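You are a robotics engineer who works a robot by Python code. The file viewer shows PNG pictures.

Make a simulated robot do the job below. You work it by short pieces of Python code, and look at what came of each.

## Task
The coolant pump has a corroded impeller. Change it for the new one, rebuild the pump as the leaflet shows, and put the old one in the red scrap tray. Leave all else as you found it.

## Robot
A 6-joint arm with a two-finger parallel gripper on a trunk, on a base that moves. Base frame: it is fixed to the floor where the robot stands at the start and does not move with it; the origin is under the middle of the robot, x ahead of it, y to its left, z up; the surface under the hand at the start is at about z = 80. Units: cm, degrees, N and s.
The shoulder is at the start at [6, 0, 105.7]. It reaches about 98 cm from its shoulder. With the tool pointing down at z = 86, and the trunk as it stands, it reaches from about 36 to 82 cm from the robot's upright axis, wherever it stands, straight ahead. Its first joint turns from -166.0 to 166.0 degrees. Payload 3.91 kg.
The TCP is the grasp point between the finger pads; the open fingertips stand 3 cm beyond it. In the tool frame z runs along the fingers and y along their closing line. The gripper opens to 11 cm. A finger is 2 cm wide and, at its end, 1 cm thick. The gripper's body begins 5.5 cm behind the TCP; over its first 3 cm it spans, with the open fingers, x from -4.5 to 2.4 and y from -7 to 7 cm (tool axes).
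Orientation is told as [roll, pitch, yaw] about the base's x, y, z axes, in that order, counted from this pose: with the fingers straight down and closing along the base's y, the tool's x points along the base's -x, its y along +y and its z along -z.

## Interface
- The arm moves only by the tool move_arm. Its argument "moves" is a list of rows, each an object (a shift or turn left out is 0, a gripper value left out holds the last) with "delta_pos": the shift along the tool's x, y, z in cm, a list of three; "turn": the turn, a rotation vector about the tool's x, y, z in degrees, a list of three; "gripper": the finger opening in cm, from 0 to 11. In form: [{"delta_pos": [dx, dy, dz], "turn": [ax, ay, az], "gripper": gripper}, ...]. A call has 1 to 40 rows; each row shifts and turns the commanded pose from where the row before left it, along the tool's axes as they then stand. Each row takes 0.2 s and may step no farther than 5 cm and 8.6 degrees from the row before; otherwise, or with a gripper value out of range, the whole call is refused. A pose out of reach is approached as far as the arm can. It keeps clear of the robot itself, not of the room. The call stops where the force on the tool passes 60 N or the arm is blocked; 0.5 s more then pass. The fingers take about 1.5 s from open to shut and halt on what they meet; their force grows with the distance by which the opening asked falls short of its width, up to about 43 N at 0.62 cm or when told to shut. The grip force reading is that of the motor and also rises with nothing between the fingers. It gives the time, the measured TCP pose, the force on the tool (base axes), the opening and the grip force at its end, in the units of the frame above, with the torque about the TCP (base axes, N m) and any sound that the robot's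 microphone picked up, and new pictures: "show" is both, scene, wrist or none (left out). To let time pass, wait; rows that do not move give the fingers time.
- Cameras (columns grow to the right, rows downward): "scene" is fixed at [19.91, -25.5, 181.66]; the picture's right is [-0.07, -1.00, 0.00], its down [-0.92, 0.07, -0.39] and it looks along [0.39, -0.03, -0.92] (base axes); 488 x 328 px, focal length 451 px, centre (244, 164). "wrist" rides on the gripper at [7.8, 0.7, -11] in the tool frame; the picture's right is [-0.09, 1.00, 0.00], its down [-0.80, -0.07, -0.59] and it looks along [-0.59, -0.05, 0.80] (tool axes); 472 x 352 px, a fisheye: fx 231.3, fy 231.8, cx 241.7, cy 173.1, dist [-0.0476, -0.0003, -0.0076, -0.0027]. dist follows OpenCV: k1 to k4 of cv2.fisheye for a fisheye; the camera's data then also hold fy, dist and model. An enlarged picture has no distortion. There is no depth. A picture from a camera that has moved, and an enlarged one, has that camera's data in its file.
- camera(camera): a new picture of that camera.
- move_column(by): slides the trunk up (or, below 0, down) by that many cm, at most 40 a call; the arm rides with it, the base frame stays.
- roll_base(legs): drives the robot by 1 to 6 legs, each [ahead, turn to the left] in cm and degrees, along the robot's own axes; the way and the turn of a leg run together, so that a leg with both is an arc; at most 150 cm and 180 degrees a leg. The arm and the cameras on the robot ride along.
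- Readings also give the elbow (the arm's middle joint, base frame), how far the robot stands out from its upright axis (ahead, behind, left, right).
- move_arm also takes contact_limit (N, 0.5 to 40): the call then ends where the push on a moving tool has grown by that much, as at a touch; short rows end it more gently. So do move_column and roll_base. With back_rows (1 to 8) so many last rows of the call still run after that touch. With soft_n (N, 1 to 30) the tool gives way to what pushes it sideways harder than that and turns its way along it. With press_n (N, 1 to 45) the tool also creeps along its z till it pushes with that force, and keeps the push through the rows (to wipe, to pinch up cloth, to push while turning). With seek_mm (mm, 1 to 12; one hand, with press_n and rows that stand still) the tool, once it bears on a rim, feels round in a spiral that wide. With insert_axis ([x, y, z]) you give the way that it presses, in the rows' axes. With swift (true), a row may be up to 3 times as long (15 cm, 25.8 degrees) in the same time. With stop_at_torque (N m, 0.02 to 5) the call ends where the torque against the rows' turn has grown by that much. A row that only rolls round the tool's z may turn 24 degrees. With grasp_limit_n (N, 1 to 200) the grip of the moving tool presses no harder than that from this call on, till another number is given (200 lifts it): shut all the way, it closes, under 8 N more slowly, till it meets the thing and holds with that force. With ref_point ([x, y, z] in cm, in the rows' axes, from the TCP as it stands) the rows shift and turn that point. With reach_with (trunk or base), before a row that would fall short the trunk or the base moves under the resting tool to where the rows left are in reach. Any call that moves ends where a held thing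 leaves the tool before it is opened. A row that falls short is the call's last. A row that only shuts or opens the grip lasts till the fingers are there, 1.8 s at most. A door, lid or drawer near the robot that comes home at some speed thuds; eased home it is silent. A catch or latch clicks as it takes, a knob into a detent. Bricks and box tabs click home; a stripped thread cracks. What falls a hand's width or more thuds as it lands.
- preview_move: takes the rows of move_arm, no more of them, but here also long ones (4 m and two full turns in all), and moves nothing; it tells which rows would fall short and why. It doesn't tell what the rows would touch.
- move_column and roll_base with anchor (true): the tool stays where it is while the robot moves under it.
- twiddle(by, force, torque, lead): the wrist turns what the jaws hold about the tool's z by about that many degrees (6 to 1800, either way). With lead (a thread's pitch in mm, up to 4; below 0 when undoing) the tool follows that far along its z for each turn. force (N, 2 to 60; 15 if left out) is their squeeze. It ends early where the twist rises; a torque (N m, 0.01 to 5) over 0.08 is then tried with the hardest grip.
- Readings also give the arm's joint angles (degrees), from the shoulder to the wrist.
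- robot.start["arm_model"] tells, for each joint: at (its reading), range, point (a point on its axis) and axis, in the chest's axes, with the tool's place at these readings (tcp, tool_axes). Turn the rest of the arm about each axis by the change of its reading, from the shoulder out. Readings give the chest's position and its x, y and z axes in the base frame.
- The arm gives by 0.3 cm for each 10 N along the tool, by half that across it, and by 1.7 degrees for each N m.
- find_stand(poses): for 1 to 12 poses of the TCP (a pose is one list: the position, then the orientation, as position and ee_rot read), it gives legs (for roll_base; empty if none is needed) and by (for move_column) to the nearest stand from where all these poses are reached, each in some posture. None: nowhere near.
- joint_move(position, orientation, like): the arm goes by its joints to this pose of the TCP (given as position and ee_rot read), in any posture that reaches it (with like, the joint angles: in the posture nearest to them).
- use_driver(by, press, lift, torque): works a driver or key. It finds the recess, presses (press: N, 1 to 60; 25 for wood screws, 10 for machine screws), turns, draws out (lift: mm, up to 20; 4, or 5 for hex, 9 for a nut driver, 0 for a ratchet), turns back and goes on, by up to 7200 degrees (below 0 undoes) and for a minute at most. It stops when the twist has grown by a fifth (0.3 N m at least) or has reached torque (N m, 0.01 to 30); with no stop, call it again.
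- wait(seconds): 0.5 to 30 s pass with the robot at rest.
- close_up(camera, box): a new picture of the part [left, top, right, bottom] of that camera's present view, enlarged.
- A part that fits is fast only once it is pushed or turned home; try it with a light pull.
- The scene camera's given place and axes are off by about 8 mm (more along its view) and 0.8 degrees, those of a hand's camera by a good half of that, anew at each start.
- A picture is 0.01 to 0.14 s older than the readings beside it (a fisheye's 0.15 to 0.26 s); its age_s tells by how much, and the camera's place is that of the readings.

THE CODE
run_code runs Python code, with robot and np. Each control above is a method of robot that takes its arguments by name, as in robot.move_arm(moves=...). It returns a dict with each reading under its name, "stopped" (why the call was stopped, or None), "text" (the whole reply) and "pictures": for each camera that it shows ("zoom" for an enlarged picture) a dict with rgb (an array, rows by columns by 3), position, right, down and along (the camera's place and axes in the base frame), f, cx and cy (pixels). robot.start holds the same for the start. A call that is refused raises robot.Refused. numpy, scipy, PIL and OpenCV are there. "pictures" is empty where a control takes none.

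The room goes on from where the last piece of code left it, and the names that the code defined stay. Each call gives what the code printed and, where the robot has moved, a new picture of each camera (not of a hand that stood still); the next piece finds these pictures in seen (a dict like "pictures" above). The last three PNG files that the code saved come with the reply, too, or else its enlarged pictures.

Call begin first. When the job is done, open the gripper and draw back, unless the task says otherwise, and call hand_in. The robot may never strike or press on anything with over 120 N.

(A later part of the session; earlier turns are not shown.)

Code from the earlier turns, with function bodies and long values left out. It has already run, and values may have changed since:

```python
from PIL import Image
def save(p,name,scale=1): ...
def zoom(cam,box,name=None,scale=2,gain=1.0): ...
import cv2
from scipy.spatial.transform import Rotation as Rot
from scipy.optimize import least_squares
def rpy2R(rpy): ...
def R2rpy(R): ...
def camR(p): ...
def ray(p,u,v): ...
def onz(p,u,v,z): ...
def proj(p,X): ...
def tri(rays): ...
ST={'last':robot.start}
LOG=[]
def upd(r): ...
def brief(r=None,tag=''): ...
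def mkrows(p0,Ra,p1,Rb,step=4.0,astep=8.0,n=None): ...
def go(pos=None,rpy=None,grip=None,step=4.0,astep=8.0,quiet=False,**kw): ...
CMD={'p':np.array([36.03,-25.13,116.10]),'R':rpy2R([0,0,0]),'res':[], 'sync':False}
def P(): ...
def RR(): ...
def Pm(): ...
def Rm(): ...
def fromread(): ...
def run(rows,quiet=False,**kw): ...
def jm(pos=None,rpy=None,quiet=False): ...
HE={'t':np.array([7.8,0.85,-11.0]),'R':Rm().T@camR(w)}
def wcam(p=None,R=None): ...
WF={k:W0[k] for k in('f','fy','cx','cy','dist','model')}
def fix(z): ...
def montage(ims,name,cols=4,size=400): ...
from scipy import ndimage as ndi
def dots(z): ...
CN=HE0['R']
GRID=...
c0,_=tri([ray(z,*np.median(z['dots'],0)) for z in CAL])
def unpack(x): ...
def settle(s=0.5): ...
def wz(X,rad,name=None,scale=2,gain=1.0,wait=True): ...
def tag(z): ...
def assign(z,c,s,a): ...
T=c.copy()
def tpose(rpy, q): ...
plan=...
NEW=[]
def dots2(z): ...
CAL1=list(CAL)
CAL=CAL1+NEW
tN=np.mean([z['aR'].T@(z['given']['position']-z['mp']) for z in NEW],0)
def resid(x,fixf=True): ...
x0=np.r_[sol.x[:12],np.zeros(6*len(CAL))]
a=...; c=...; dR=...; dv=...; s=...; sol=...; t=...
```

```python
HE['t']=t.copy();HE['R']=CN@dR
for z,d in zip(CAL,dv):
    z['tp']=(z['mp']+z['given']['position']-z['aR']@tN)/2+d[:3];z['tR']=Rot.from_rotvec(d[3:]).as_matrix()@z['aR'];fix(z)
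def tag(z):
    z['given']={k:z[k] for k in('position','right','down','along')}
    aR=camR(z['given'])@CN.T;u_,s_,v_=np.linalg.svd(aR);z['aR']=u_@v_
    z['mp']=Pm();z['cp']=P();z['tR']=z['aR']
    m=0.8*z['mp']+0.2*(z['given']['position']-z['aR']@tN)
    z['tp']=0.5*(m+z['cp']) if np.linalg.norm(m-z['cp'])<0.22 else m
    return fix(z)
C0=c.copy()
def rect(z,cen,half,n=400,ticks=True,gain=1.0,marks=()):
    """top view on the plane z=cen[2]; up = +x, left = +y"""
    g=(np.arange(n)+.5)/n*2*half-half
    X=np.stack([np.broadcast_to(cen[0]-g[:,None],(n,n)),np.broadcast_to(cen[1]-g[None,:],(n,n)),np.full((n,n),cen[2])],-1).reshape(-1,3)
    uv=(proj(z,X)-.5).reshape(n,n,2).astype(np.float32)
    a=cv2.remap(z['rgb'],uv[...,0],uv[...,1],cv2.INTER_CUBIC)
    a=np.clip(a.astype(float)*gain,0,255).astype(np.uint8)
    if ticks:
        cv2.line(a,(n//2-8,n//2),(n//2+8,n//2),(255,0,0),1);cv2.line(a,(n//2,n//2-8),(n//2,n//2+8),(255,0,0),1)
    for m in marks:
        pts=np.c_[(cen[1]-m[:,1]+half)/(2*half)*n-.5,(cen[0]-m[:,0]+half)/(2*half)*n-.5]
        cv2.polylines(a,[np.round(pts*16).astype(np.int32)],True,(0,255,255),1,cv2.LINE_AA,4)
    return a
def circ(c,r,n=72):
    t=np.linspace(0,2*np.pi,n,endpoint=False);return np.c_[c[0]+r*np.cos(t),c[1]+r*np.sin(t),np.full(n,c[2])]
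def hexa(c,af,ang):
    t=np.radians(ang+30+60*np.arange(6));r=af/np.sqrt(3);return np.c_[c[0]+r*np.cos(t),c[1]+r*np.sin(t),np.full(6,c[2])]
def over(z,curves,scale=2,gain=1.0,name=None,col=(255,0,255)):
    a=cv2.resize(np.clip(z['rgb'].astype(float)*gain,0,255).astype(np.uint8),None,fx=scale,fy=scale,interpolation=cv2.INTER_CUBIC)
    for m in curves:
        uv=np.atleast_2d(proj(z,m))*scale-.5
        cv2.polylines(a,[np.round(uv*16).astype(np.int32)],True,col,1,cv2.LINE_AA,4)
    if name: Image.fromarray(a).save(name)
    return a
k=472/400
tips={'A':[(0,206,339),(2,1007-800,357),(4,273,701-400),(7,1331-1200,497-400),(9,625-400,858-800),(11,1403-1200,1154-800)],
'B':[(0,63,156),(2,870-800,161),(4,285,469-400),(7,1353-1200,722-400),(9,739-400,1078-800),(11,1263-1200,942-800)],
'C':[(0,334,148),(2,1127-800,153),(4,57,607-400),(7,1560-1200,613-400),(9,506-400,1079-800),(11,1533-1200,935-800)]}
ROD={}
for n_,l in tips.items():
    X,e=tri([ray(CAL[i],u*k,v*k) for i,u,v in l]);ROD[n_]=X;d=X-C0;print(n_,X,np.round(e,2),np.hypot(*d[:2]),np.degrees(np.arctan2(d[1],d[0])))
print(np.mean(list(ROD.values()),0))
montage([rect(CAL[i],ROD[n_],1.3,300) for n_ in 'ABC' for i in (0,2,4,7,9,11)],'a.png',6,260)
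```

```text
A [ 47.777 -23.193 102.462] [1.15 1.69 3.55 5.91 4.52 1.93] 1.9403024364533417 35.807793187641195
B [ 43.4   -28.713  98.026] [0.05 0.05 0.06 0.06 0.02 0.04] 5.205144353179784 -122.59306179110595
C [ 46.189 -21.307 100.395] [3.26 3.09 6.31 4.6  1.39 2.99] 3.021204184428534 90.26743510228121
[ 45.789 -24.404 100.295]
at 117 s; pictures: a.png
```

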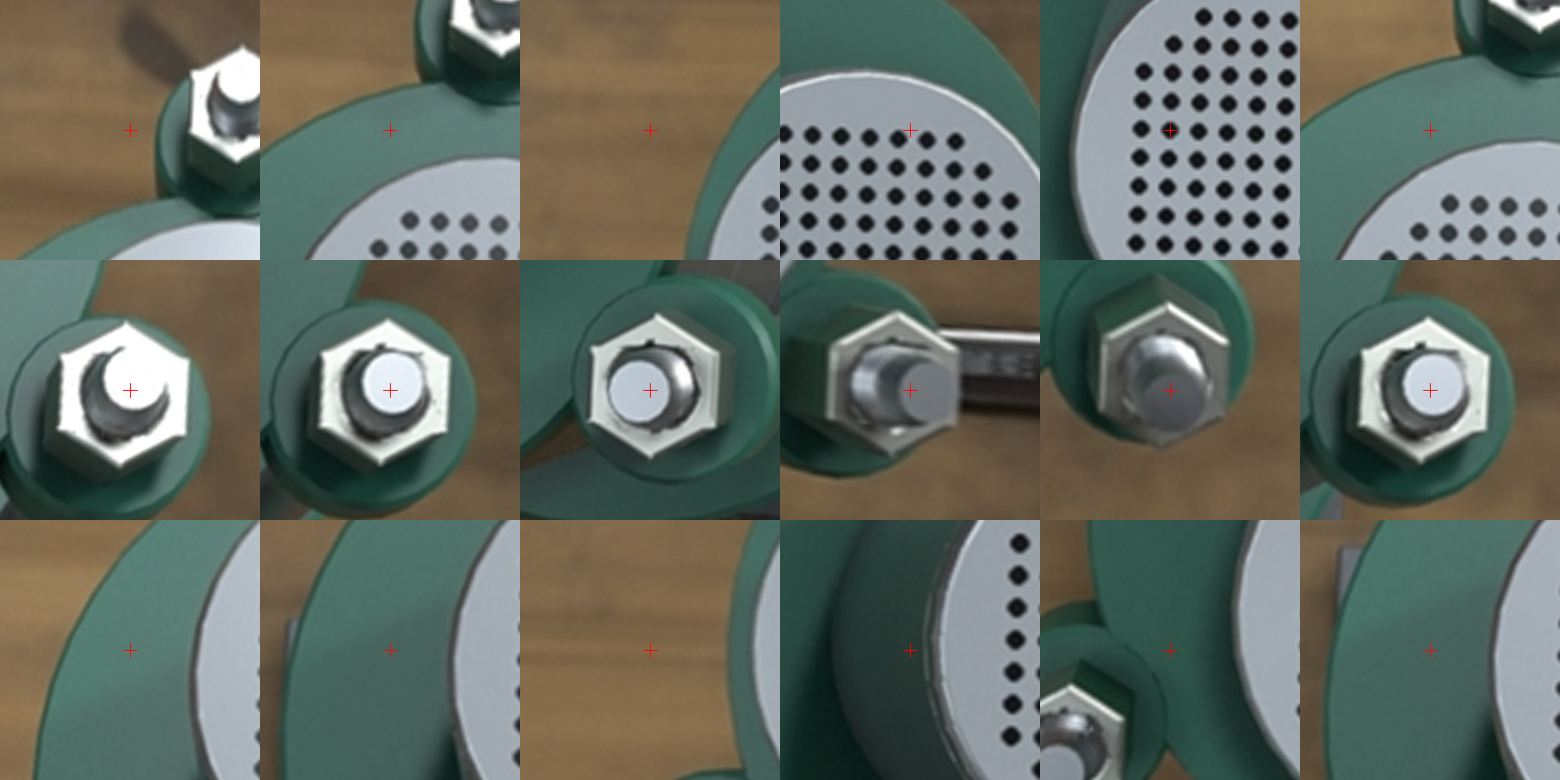

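```python
def edgefit(model,x0,views,rng=(5,3,2),sig=0.9,thr=3.0,fs=0.5,prior=None,verbose=True):
    """model(x,view)-> list of open polylines (n,3); returns the fit"""
    x=np.array(x0,float)
    G=[cv2.GaussianBlur(z['rgb'].astype(np.float32),(0,0),sig) for z in views]
    for R_ in rng:
        obs=[]
        for z,g in zip(views,G):
            cs=model(x,z)
            uv=np.vstack([proj(z,m) for m in cs]);tn=np.vstack([np.gradient(proj(z,m),axis=0) for m in cs])
            nn=np.c_[tn[:,1],-tn[:,0]];nn/=np.linalg.norm(nn,axis=1)[:,None]+1e-9
            ss=np.arange(-R_-0.5,R_+0.51,0.25)
            pts=(uv[:,None]+nn[:,None]*ss[None,:,None]-.5).astype(np.float32)
            v=cv2.remap(g,pts[...,0],pts[...,1],cv2.INTER_CUBIC)
            gr=np.linalg.norm(v[:,4:]-v[:,:-4],axis=2);s2=ss[2:-2]
            i=gr.argmax(1);H,W=g.shape[:2]
            ok=(gr.max(1)>thr)&(i>0)&(i<len(s2)-1)&(uv[:,0]>R_+1)&(uv[:,0]<W-R_-1)&(uv[:,1]>R_+1)&(uv[:,1]<H-R_-1)
            obs.append((uv+nn*s2[i][:,None],nn,ok))
        def f(x):
            o=[(((np.vstack([proj(z,m) for m in model(x,z)])-q)*nn).sum(1))[ok] for z,(q,nn,ok) in zip(views,obs)]
            if prior is not None: o.append((x-np.array(x0))/np.array(prior))
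            return np.concatenate(o)
        so=least_squares(f,x,loss='cauchy',f_scale=fs);x=so.x
    if verbose: print('fit',x,'n',len(so.fun),'med',np.round(np.median(np.abs(so.fun)),2))
    return x
PA=-2.6
def rodxy(i,z): a=np.radians(PA+120*i);return np.array([C0[0]+5.2*np.cos(a),C0[1]+5.2*np.sin(a),z])
def hexl(c,af,ang,n=8,m=0.15):
    H=hexa(c,af,ang);tt=np.linspace(m,1-m,n)[:,None];return [H[i]*(1-tt)+H[(i+1)%6]*tt for i in range(6)]
for i in range(3):
    x=edgefit(lambda x,z:[circ(x[:3],x[3],30)],np.r_[rodxy(i,98.25),0.3],CAL1,rng=(4,3,2));print(x[:3]-rodxy(i,0))
    x=edgefit(lambda x,z:hexl(x[:3],x[3],x[4]),np.r_[rodxy(i,97.55),1.3,PA+30],CAL1,rng=(4,3,2));print(x[:3]-rodxy(i,0))
x=edgefit(lambda x,z:[circ(x[:3],x[3])],np.r_[C0[:2],96.9,4.1],CAL1,rng=(8,5,3,2));xc=x
x=edgefit(lambda x,z:[circ(x[:3],x[3])],np.r_[C0,2.3],CAL1,rng=(8,5,3,2));xs=x
montage([over(CAL[i],[circ(xc[:3],xc[3]),circ(xs[:3],xs[3])]+[circ(rodxy(j,98.25),.3) for j in range(3)]+[hexa(rodxy(j,97.55),1.3,PA+30) for j in range(3)]) for i in (1,4,9,12)],'a.png',2,800)
```

```text
fit [ 51.391 -24.554  98.306   0.3  ] n 380 med 0.23
[-0.007  0.01  98.306]
fit [ 51.4   -24.574  97.816   1.257  27.457] n 707 med 0.26
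[ 0.002 -0.01  97.816]
fit [ 43.824 -19.716  98.314   0.3  ] n 400 med 0.24
[ 0.013 -0.005 98.314]
fit [ 43.833 -19.725  97.8     1.258  27.326] n 717 med 0.26
[ 0.022 -0.014 97.8  ]
fit [ 43.416 -28.691  98.314   0.301] n 393 med 0.28
[ 0.015  0.018 98.314]
fit [ 43.429 -28.705  97.812   1.259  27.479] n 711 med 0.44
[ 0.027  0.003 97.812]
fit [ 46.271 -24.368  96.809   4.151] n 213 med 0.92
fit [ 46.224 -24.33   99.763   2.407] n 1039 med 0.27
at 117 s; pictures: a.png
```

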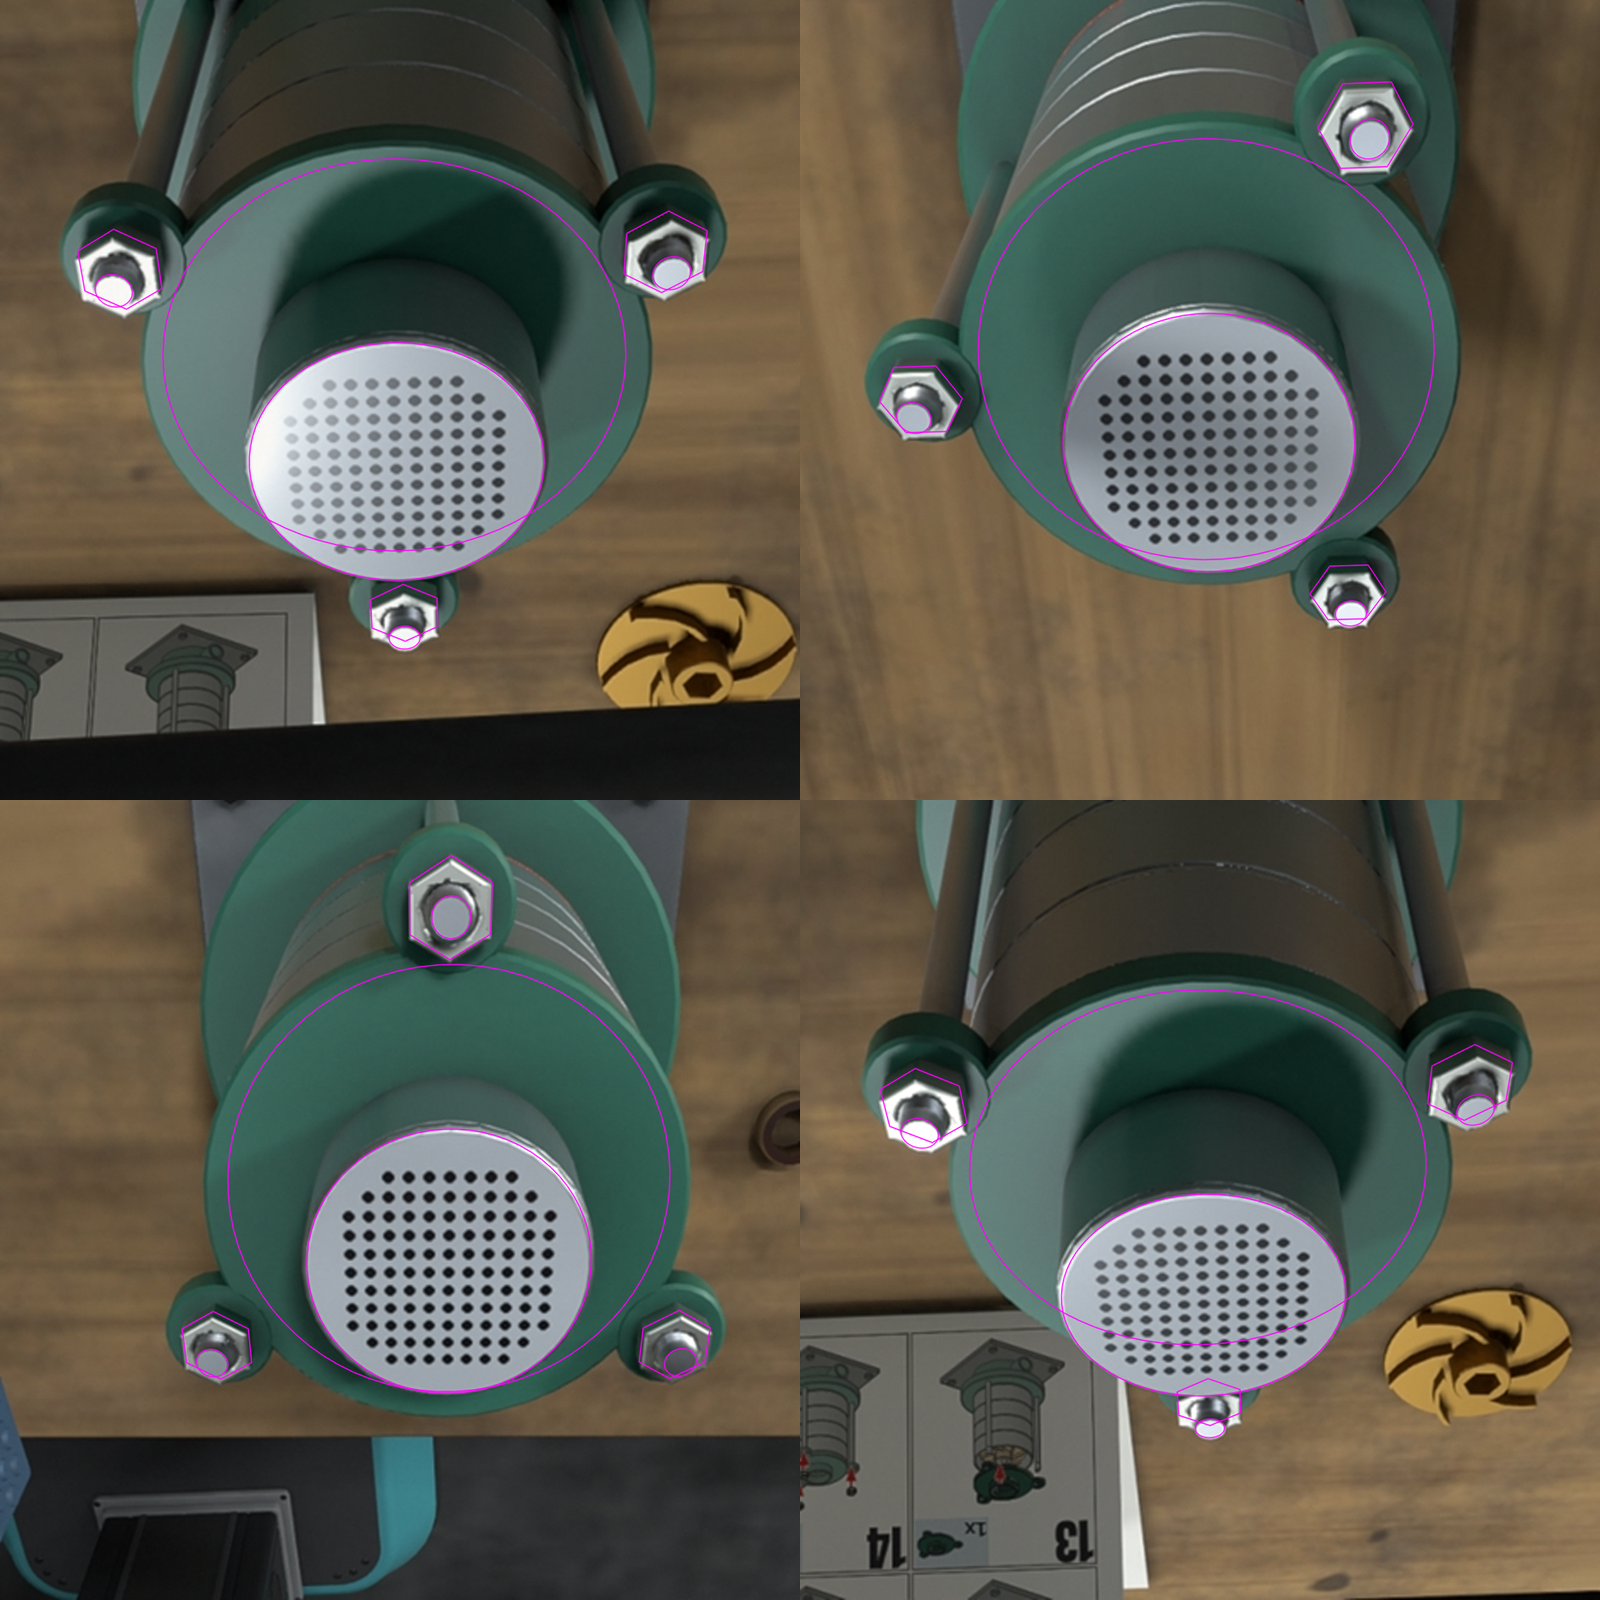

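```python
C0=np.array([46.212,-24.325,99.81])
def arc(c,r,z,half=70,n=40,far=False):
    d=z['position'][:2]-np.array(c[:2]);a0=np.arctan2(d[1],d[0])+(np.pi if far else 0)
    t=a0+np.radians(np.linspace(-half,half,n));return np.c_[c[0]+r*np.cos(t),c[1]+r*np.sin(t),np.full(n,c[2])]
print('cover');edgefit(lambda x,z:[arc(x[:3],x[3],z,110,far=True)],np.r_[C0[:2],96.9,4.55],CAL1,rng=(6,4,2))
print('ear');edgefit(lambda x,z:[arc(rodxy(i,x[0]),x[1],z,100,20,far=True) for i in range(3)],[97.1,1.1],CAL1,rng=(5,3,2))
SV=[]
for pos,rpy,X,rad in [([40,-41,100],[0,0,0],[42,-42.5,80],10),([44,-45,100],[0,0,90],[42,-42.5,80],10),([44,-42,100],[0,0,170-360],[42,-42.5,80],10),
   ([45,-60,100],[0,0,0],[50,-62,80],10),([48,-61,100],[0,0,-90],[50,-62,80],10)]:
    if rpy[2]==-190: continue
    go([P()[0],P()[1],112],quiet=True);go([pos[0],pos[1],112],rpy,quiet=True);go(pos,quiet=True)
    SV.append(wz(X,rad));print(Pm()-P(),ST['last']['ee_rot'],ST['last']['joint angles'])
montage([z['rgb'] for z in SV],'a.png',2,800)
```

```text
cover
fit [ 46.212 -24.318  97.079   4.534] n 496 med 0.26
ear
fit [97.132  1.079] n 730 med 0.28
[ 0.01 -0.01  0.04] [0.0, 0.1, 0.1] [50.3, 26.8, 0.0, 100.0, -0.2, 53.3, -50.3]
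[ 0.03 -0.03 -0.02] [0.2, -0.1, 89.8] [49.9, 34.0, 0.0, 87.8, 0.0, 58.4, -139.6]
[ 0.08 -0.14 -0.12] [0.1, 0.2, -0.1] [56.9, 54.8, 0.0, 49.0, -0.1, 76.3, -56.7]
[-1.63  0.65  0.03] [-0.1, 0.0, -41.4] [56.2, 57.0, 0.0, 44.8, -0.1, 78.2, -14.8]
at 137 s; pictures: scene, wrist, a.png
```

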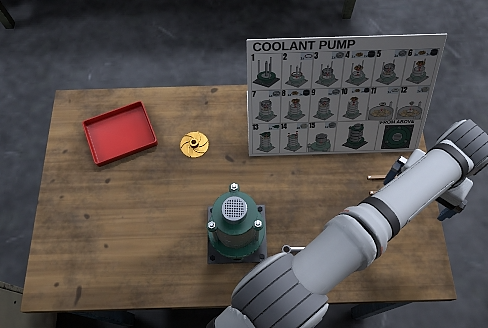

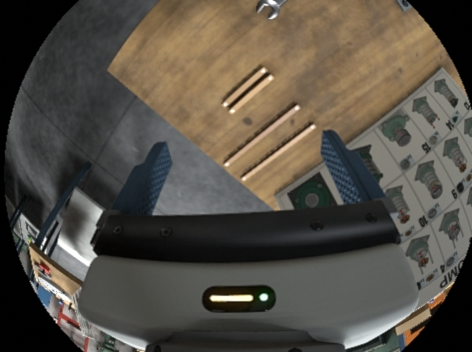

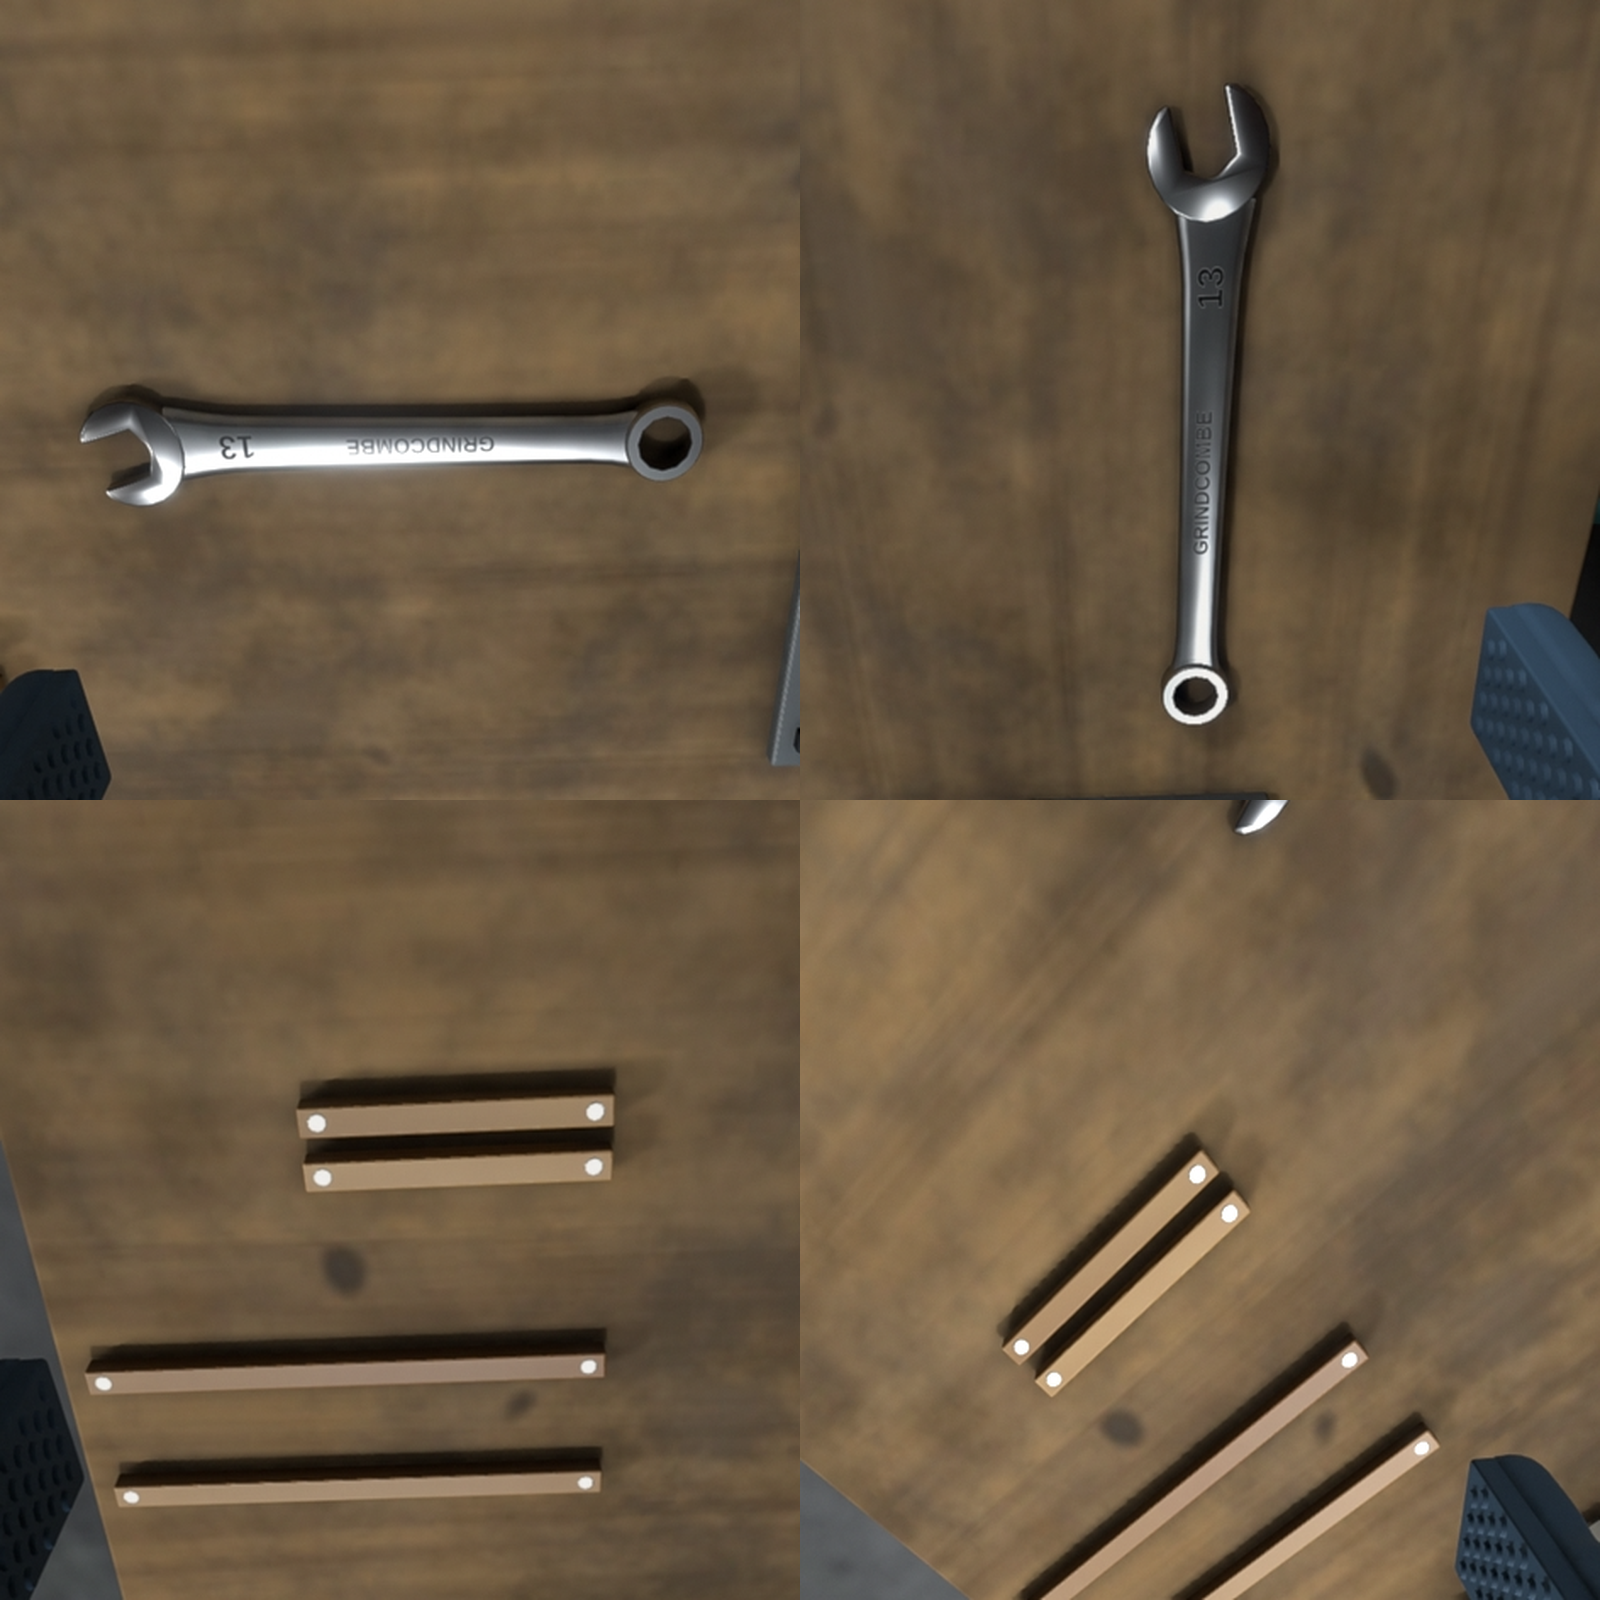

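```python
for l in LOG[-4:-1]: print(l['text'],'\n--')
print(LOG[-3].keys())
```

```text
clock: 133.2
position: [45.09, -60.07, 111.9]
ee_rot: [0.1, 0.2, -0.1]
wrist_force: [-0.7, -0.8, 0.2]
wrist_torque: [-0.02, -0.02, 0.01]
opening: 11.03
grip_force: 0.1
joint angles: [56.9, 55.8, 0.0, 28.4, -0.1, 95.9, -56.7]
elbow: [25.1, -29.74, 124.93]
joints allow a turn about the tool's z of: [230.0, -110.0]
trunk travel left (down, up): [-48.2, 12.8]
robot x, y, heading: [-0.15, -0.41, -0.1]
stands out: [50.5, 26.0, 26.3, 67.0]
chest position: [0.21, 0.01, 105.7]
chest axes: [[1.0, 0.0, -0.0002], [0.0, 1.0, 0.0002], [0.0002, -0.0002, 1.0]] 
--
clock: 134.7
position: [46.3, -60.35, 111.91]
ee_rot: [0.0, 0.2, -41.6]
wrist_force: [0.4, 0.4, -0.3]
wrist_torque: [0.0, -0.01, -0.01]
opening: 11.03
grip_force: 0.1
joint angles: [56.2, 64.9, 0.0, 10.4, -0.1, 104.8, -14.7]
elbow: [27.08, -31.49, 119.34]
out of reach, approached as far as the arm can: row 6 (row 6: the arm is stretched; short by 0.3 cm and 4.0 degrees)
joints allow a turn about the tool's z of: [180.0, -150.0]
trunk travel left (down, up): [-48.2, 12.8]
robot x, y, heading: [-0.15, -0.41, -0.1]
stands out: [51.9, 26.0, 26.3, 66.4]
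chest position: [0.05, 0.01, 105.91]
chest axes: [[1.0, 0.0, -0.0002], [0.0, 1.0, 0.0002], [0.0002, -0.0002, 1.0]] 
--
clock: 136.1
position: [46.34, -60.29, 99.94]
ee_rot: [-0.1, 0.0, -41.4]
wrist_force: [0.2, 0.6, 0.5]
wrist_torque: [0.04, -0.01, -0.01]
opening: 11.03
grip_force: 0.2
joint angles: [56.2, 56.9, 0.0, 44.9, -0.1, 78.2, -14.8]
elbow: [25.7, -29.66, 124.57]
joints allow a turn about the tool's z of: [180.0, -150.0]
trunk travel left (down, up): [-48.2, 12.8]
robot x, y, heading: [-0.15, -0.41, -0.1]
stands out: [51.8, 26.0, 26.3, 66.3]
chest position: [0.08, -0.04, 105.68]
chest axes: [[1.0, 0.0, 0.0001], [0.0, 1.0, -0.0002], [-0.0001, 0.0002, 1.0]] 
--
dict_keys(['stopped', 'text', 'clock', 'position', 'ee_rot', 'wrist_force', 'wrist_torque', 'opening', 'grip_force', 'joint angles', 'elbow', 'out of reach, approached as far as the arm can', "joints allow a turn about the tool's z of", 'trunk travel left (down, up)', 'robot x, y, heading', 'stands out', 'chest position', 'chest axes'])
at 137 s; pictures: none, as the robot has not moved
```

```python
STD={'stopped','text','clock','position','ee_rot','wrist_force','wrist_torque','opening','grip_force','joint angles','elbow',"joints allow a turn about the tool's z of",'trunk travel left (down, up)','robot x, y, heading','stands out','chest position','chest axes','pictures'}
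def extras(r): return {k:r[k] for k in r if k not in STD}
def brief(r=None,tag=''):
    r=r or ST['last']
    print(tag,'t',r.get('clock'),'pos',r['position'],'rot',r['ee_rot'],'F',r['wrist_force'],'T',r['wrist_torque'],'open',r['opening'],'gf',r['grip_force'],('STOP: '+str(r['stopped'])) if r['stopped'] else '',extras(r) or '')
def short(r): return any('out of reach' in k or 'short' in k for k in r)
def run(rows,quiet=False,**kw):
    r=upd(robot.move_arm(moves=rows,**kw))
    if r['stopped'] or short(r) or any(k in kw for k in('soft_n','press_n','seek_mm')):
        fromread()
    else:
        ref=np.array(kw.get('ref_point',[0,0,0]),float)
        for w in rows:
            q=CMD['p']+CMD['R']@ref+CMD['R']@np.array(w.get('delta_pos',[0,0,0]),float)
            CMD['R']=CMD['R']@Rot.from_rotvec(np.radians(w.get('turn',[0,0,0]))).as_matrix()
            CMD['p']=q-CMD['R']@ref
        CMD['res'].append(Pm()-CMD['p'])
    ex=[k for k in extras(r) if k!='mean force']
    if not quiet or r['stopped'] or ex: brief(r)
    return r
class Halt(Exception): pass
def go(pos=None,rpy=None,grip=None,step=4.0,astep=8.0,quiet=True,must=True,**kw):
    p1=P() if pos is None else np.array(pos,float)
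    Rb=RR() if rpy is None else (rpy if np.ndim(rpy)==2 else rpy2R(rpy))
    rows=mkrows(P(),RR(),p1,Rb,step,astep)
    if grip is not None: rows[0]['gripper']=grip
    while rows:
        r=run(rows[:40],quiet=quiet,**kw); rows=rows[40:]
        if r['stopped'] or short(r):
            if must and not('contact_limit' in kw or 'stop_at_torque' in kw) or short(r): raise Halt(r['stopped'] or 'short')
            break
    return r
fromread()
k=472/800
def tp(*obs): 
    X,e=tri([ray(z,u*k,v*k) for z,u,v in obs]);return X,np.round(e,2)
print('ring',tp((SV[0],664,442),(SV[1],395,694)))
print('jaw1',tp((SV[0],81,441),(SV[1],428,86)));print('jaw2',tp((SV[0],107,490),(SV[1],368,108)))
print('13',tp((SV[0],237,446),(SV[1],410,288)))
for n_,a_,b_ in [('s1R',(317,323),(221,547)),('s1L',(595,311),(397,373)),('s2R',(322,377),(254,579)),('s2L',(593,366),(429,413)),('l1L',(588,566),(549,559)),('l2L',(585,682),(621,647))]:
    print(n_,tp((SV[2],*a_),(SV[3],*b_)))
jm([42,-50,108],[0,0,0])
go([45,-25,112]);go([60,-15,108])
SV.append(wz([68,-15,80],8))
go([68,-12,96],[0,0,-45])
SV.append(wz([68.5,-15.5,80],5))
go([62,-14,92],[0,0,0])
SV.append(wz([68.5,-15.5,80],5))
go([62,0,100],[0,0,0])
SV.append(wz([72,2,80],13))
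montage([z['rgb'] for z in SV[4:]],'a.png',2,800)
```

```text
ring (array([ 41.628, -35.371,  80.71 ]), array([0.02, 0.02]))
jaw1 (array([ 40.338, -51.579,  80.463]), array([0.01, 0.01]))
jaw2 (array([ 41.77 , -51.259,  80.401]), array([0.01, 0.01]))
13 (array([ 40.852, -47.261,  80.398]), array([0., 0.]))
s1R (array([ 46.241, -63.895,  80.782]), array([0.04, 0.04]))
s1L (array([ 46.567, -56.899,  80.686]), array([0.02, 0.02]))
s2R (array([ 47.698, -64.013,  80.558]), array([0.03, 0.03]))
s2L (array([ 47.984, -56.978,  80.645]), array([0.03, 0.03]))
l1L (array([ 53.783, -57.239,  80.66 ]), array([0.02, 0.02]))
l2L (array([ 57.764, -57.423,  80.688]), array([0.01, 0.01]))
 t 138.3 pos [41.83, -49.98, 108.07] rot [-0.1, -0.2, 0.2] F [-0.9, -0.2, -0.3] T [0.02, -0.02, -0.04] open 11.03 gf 0.1
at 149 s; pictures: scene, wrist, a.png
```

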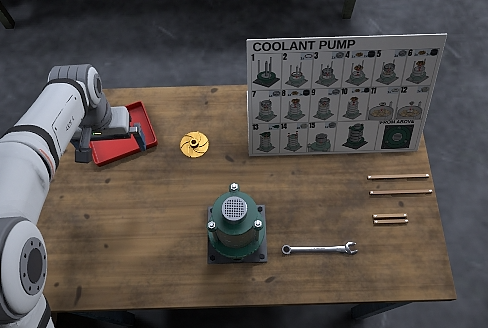

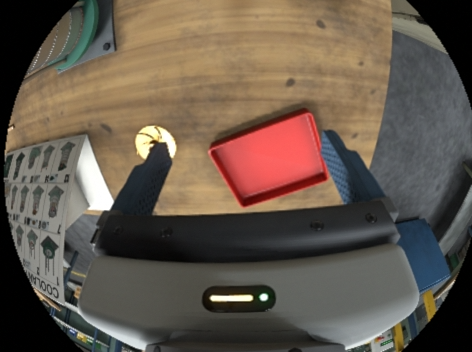

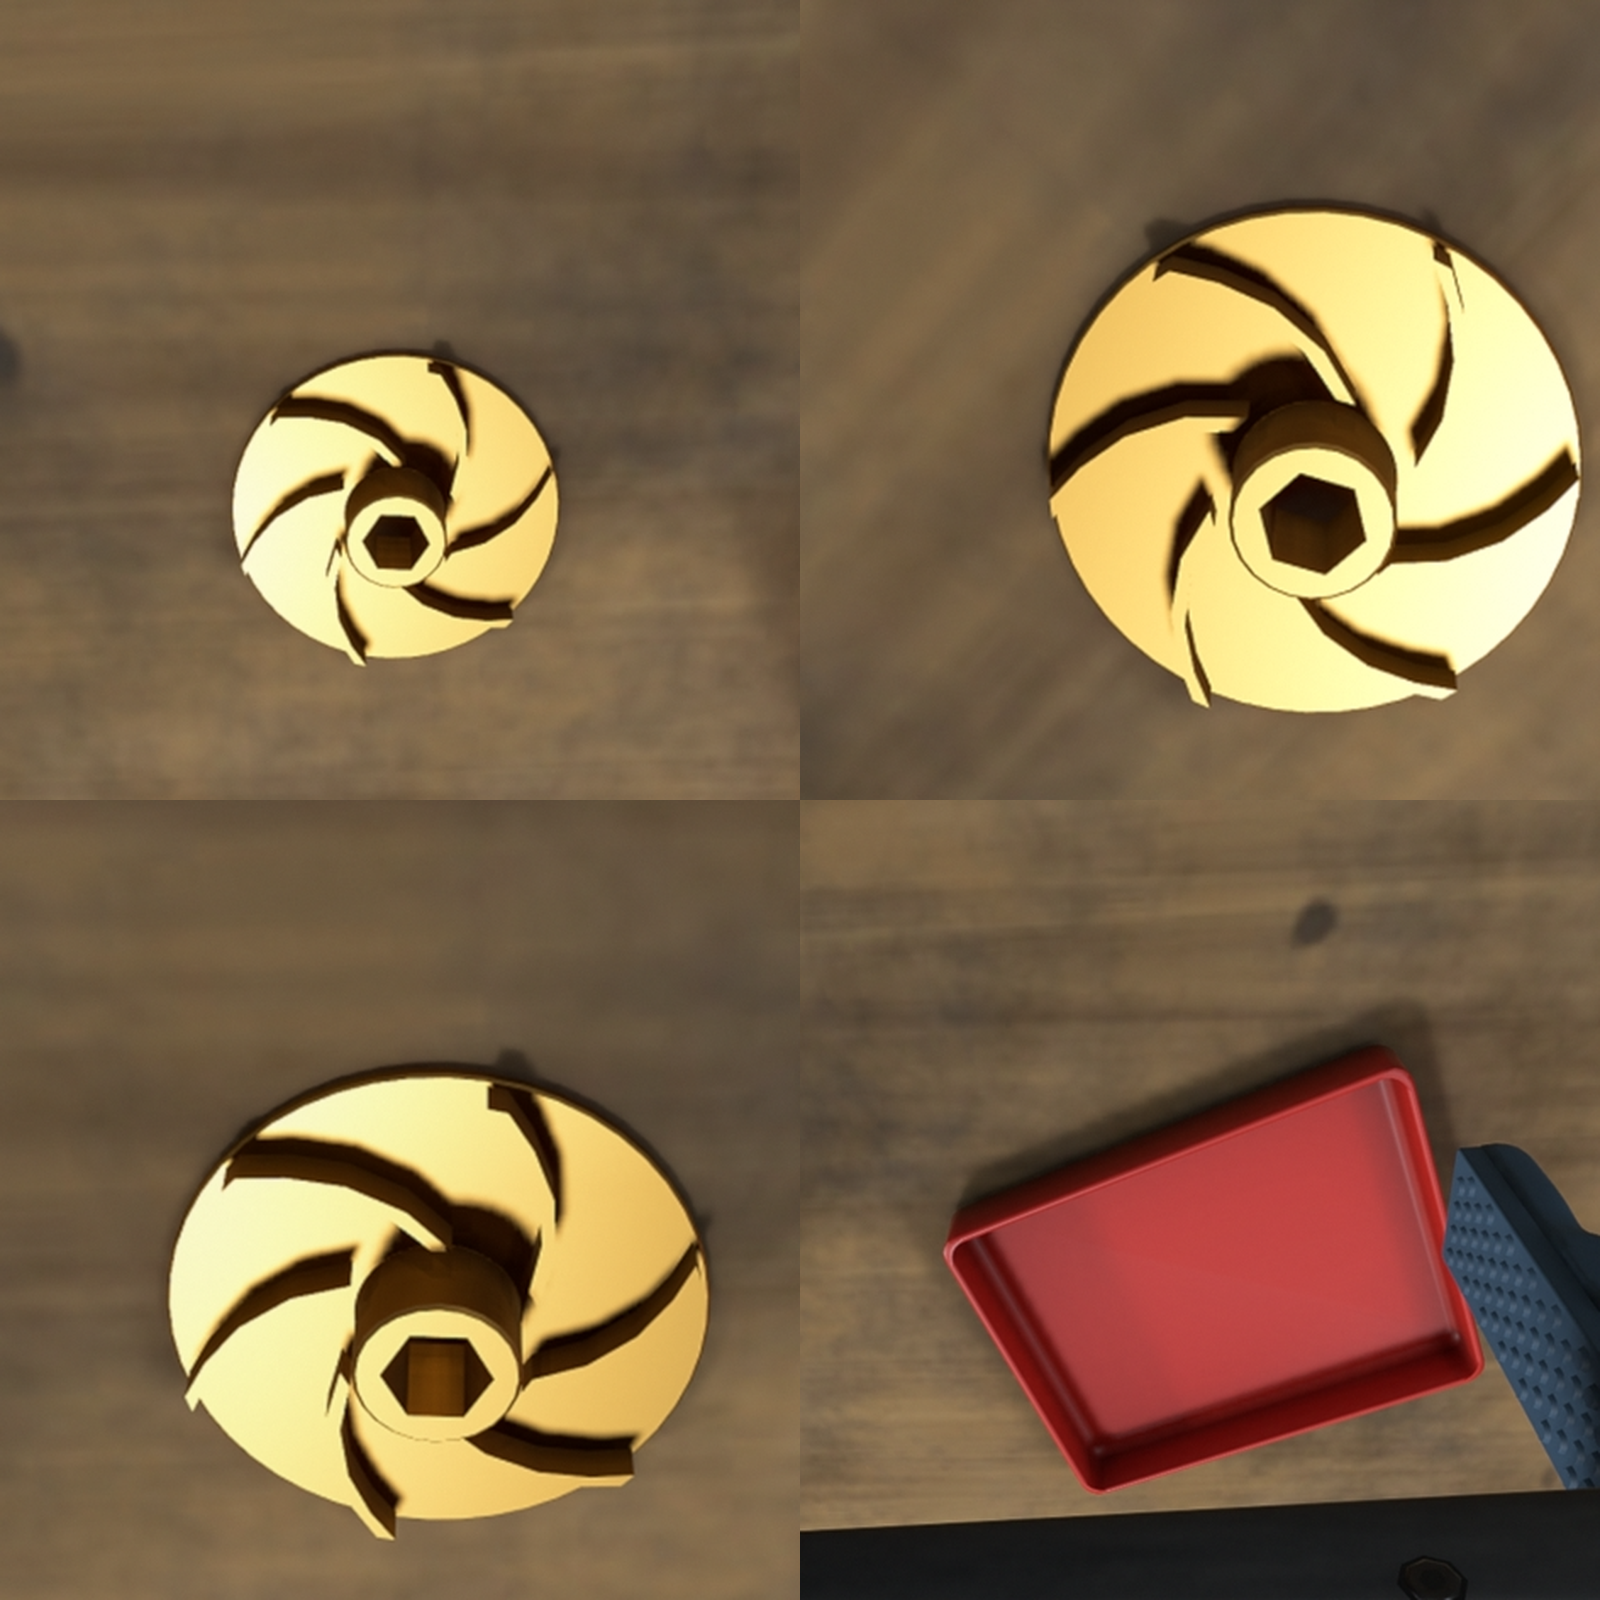

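```python
X,e=tp((SV[4],396,541),(SV[5],513,523),(SV[6],438,577));print(X,e)
V=SV[4:7]
xh=edgefit(lambda x,z:hexl(x[:3],x[3],x[4]),np.r_[X,1.25,-5],V,rng=(6,4,2))
xb=edgefit(lambda x,z:[circ(x[:3],x[3])],np.r_[xh[:3],1.1],V,rng=(6,4,2))
xd=edgefit(lambda x,z:[circ(x[:3],x[3])],np.r_[xh[:2],80.15,3.6],V,rng=(12,6,4,2))
montage([over(z,[hexa(xh[:3],xh[3],xh[4]),circ(xb[:3],xb[3]),circ(xd[:3],xd[3])]) for z in V],'a.png',3,520)
NEWIMP=xh.copy()
print('tray',[onz(SV[7],u*k,v*k,82.5) for u,v in((145,447),(610,268),(682,572),(293,697))])
go([48,0,100],grip=0);go([48,0,86]);run([{'gripper':0}]);jm()
r=go([48,0,82],step=0.1,contact_limit=3,quiet=False);print(r['text'])
r=settle();brief(r)
```

```text
[ 70.043 -15.11   81.496] [0.03 0.01 0.02]
fit [ 70.069 -15.122  81.5     1.258  -7.02 ] n 144 med 0.24
fit [ 70.069 -15.122  81.485   1.035] n 208 med 0.28
fit [ 70.068 -15.124  80.108   3.563] n 207 med 0.26
tray [array([70.545, -5.812, 82.5  ]), array([65.582,  8.99 , 82.5  ]), array([77.339, 12.803, 82.5  ]), array([82.57 , -1.832, 82.5  ])]
 t 152.1 pos [47.96, 0.09, 85.96] rot [0.0, 0.1, 0.1] F [-1.2, -0.8, -0.1] T [-0.01, 0.03, -0.03] open 0.03 gf 31.9  {'mean force': [-0.11, 0.22, -0.44]}
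 t 152.6 pos [47.98, 0.09, 86.03] rot [0.0, 0.1, 0.1] F [-0.3, 0.3, 0.3] T [0.03, 0.0, -0.03] open 0.03 gf 32.4  
 t 159.7 pos [47.95, 0.05, 82.91] rot [0.1, 0.0, 0.0] F [0.5, -0.2, 1.4] T [-0.01, -0.02, 0.03] open 0.03 gf 32.3 STOP: stopped in row 33: the force on the tool changed by as much as was asked; the commanded pose now lies on the row's line, as far along as the tool got {'stopped in row 33': "the force on the tool changed by as much as was asked; the commanded pose now lies on the row's line, as far along as the tool got"}
clock: 159.7
position: [47.95, 0.05, 82.91]
ee_rot: [0.1, 0.0, 0.0]
wrist_force: [0.5, -0.2, 1.4]
wrist_torque: [-0.01, -0.02, 0.03]
opening: 0.03
grip_force: 32.3
joint angles: [0.0, 33.9, 0.0, 125.5, 0.3, 20.6, -0.4]
elbow: [31.24, 0.16, 136.94]
joints allow a turn about the tool's z of: [170.0, -170.0]
trunk travel left (down, up): [-48.3, 12.7]
robot x, y, heading: [-0.15, -0.41, -0.1]
stands out: [52.5, 26.0, 26.3, 26.3]
chest position: [-0.05, 0.08, 105.73]
chest axes: [[1.0, 0.0, -0.0001], [0.0, 1.0, 0.0], [0.0001, 0.0, 1.0]]
stopped in row 33: the force on the tool changed by as much as was asked; the commanded pose now lies on the row's line, as far along as the tool got
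 t 160.2 pos [47.95, 0.05, 82.91] rot [0.1, 0.0, 0.0] F [0.9, -1.2, 0.8] T [0.04, -0.02, -0.03] open 0.03 gf 31.7  {'mean force': [0.26, 0.13, 0.5]}
at 160 s; pictures: scene, wrist, a.png
```

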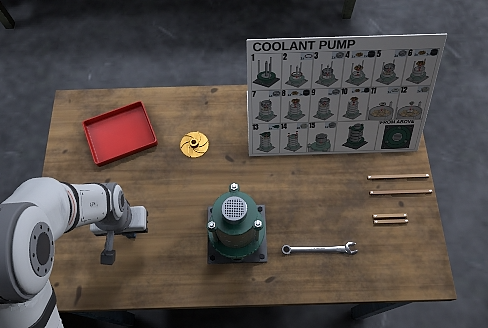

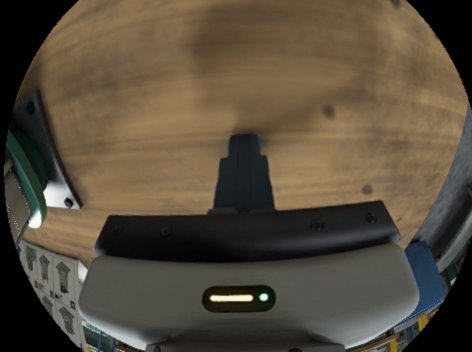

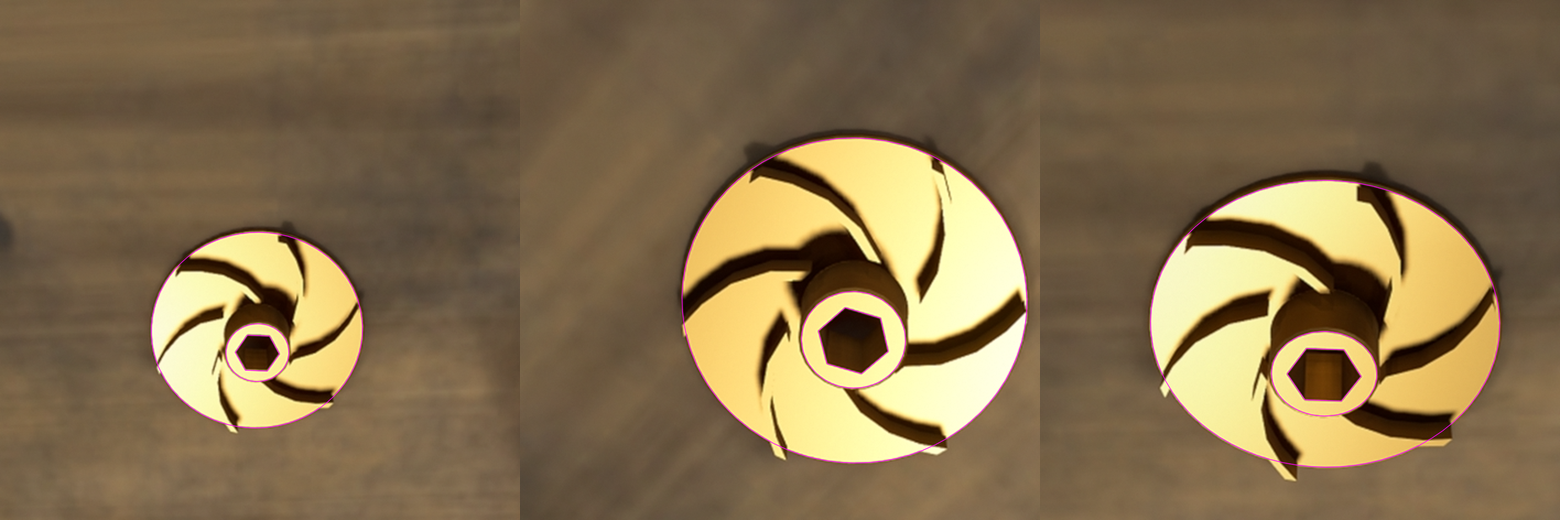

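```python
ZT=79.92
go([48,0,90]);jm([50,0,92],[0,0,0])
def grip(w,n=1,quiet=True,**kw):
    return run([{'gripper':float(w)}]*n,quiet=quiet,**kw)
def tw(z,Q): return z['tp']+np.atleast_2d(np.array(Q,float))@z['tR'].T
def wzt(q,rad,name=None,scale=2,gain=1.0,wait=True): return wz(P()+RR()@np.array(q,float),rad,name,scale,gain,wait)
ims=[]
for wd in (0,2.0,5.0):
    r=grip(wd);z=wzt([0,0,1.5],4);o=ST['last']['opening']/2;print(o)
    cur=[]
    for sg in(-1,1):
        cur.append(tw(z,[[1,sg*o,3],[1,sg*(o+1),3],[-1,sg*(o+1),3],[-1,sg*o,3]]));cur.append(tw(z,[[1,sg*o,3],[1,sg*o,0],[-1,sg*o,0],[-1,sg*o,3]]))
    ims.append(over(z,cur,gain=1.8))
montage(ims,'a.png',2,800)
```

```text
t 161.8 pos [50.04, 0.01, 92.13] rot [0.1, 0.1, 0.0] F [-0.3, -0.2, 0.4] T [-0.03, 0.0, -0.02] open 0.03 gf 32.0  
0.015
0.99
2.505
at 165 s; pictures: scene, wrist, a.png
```

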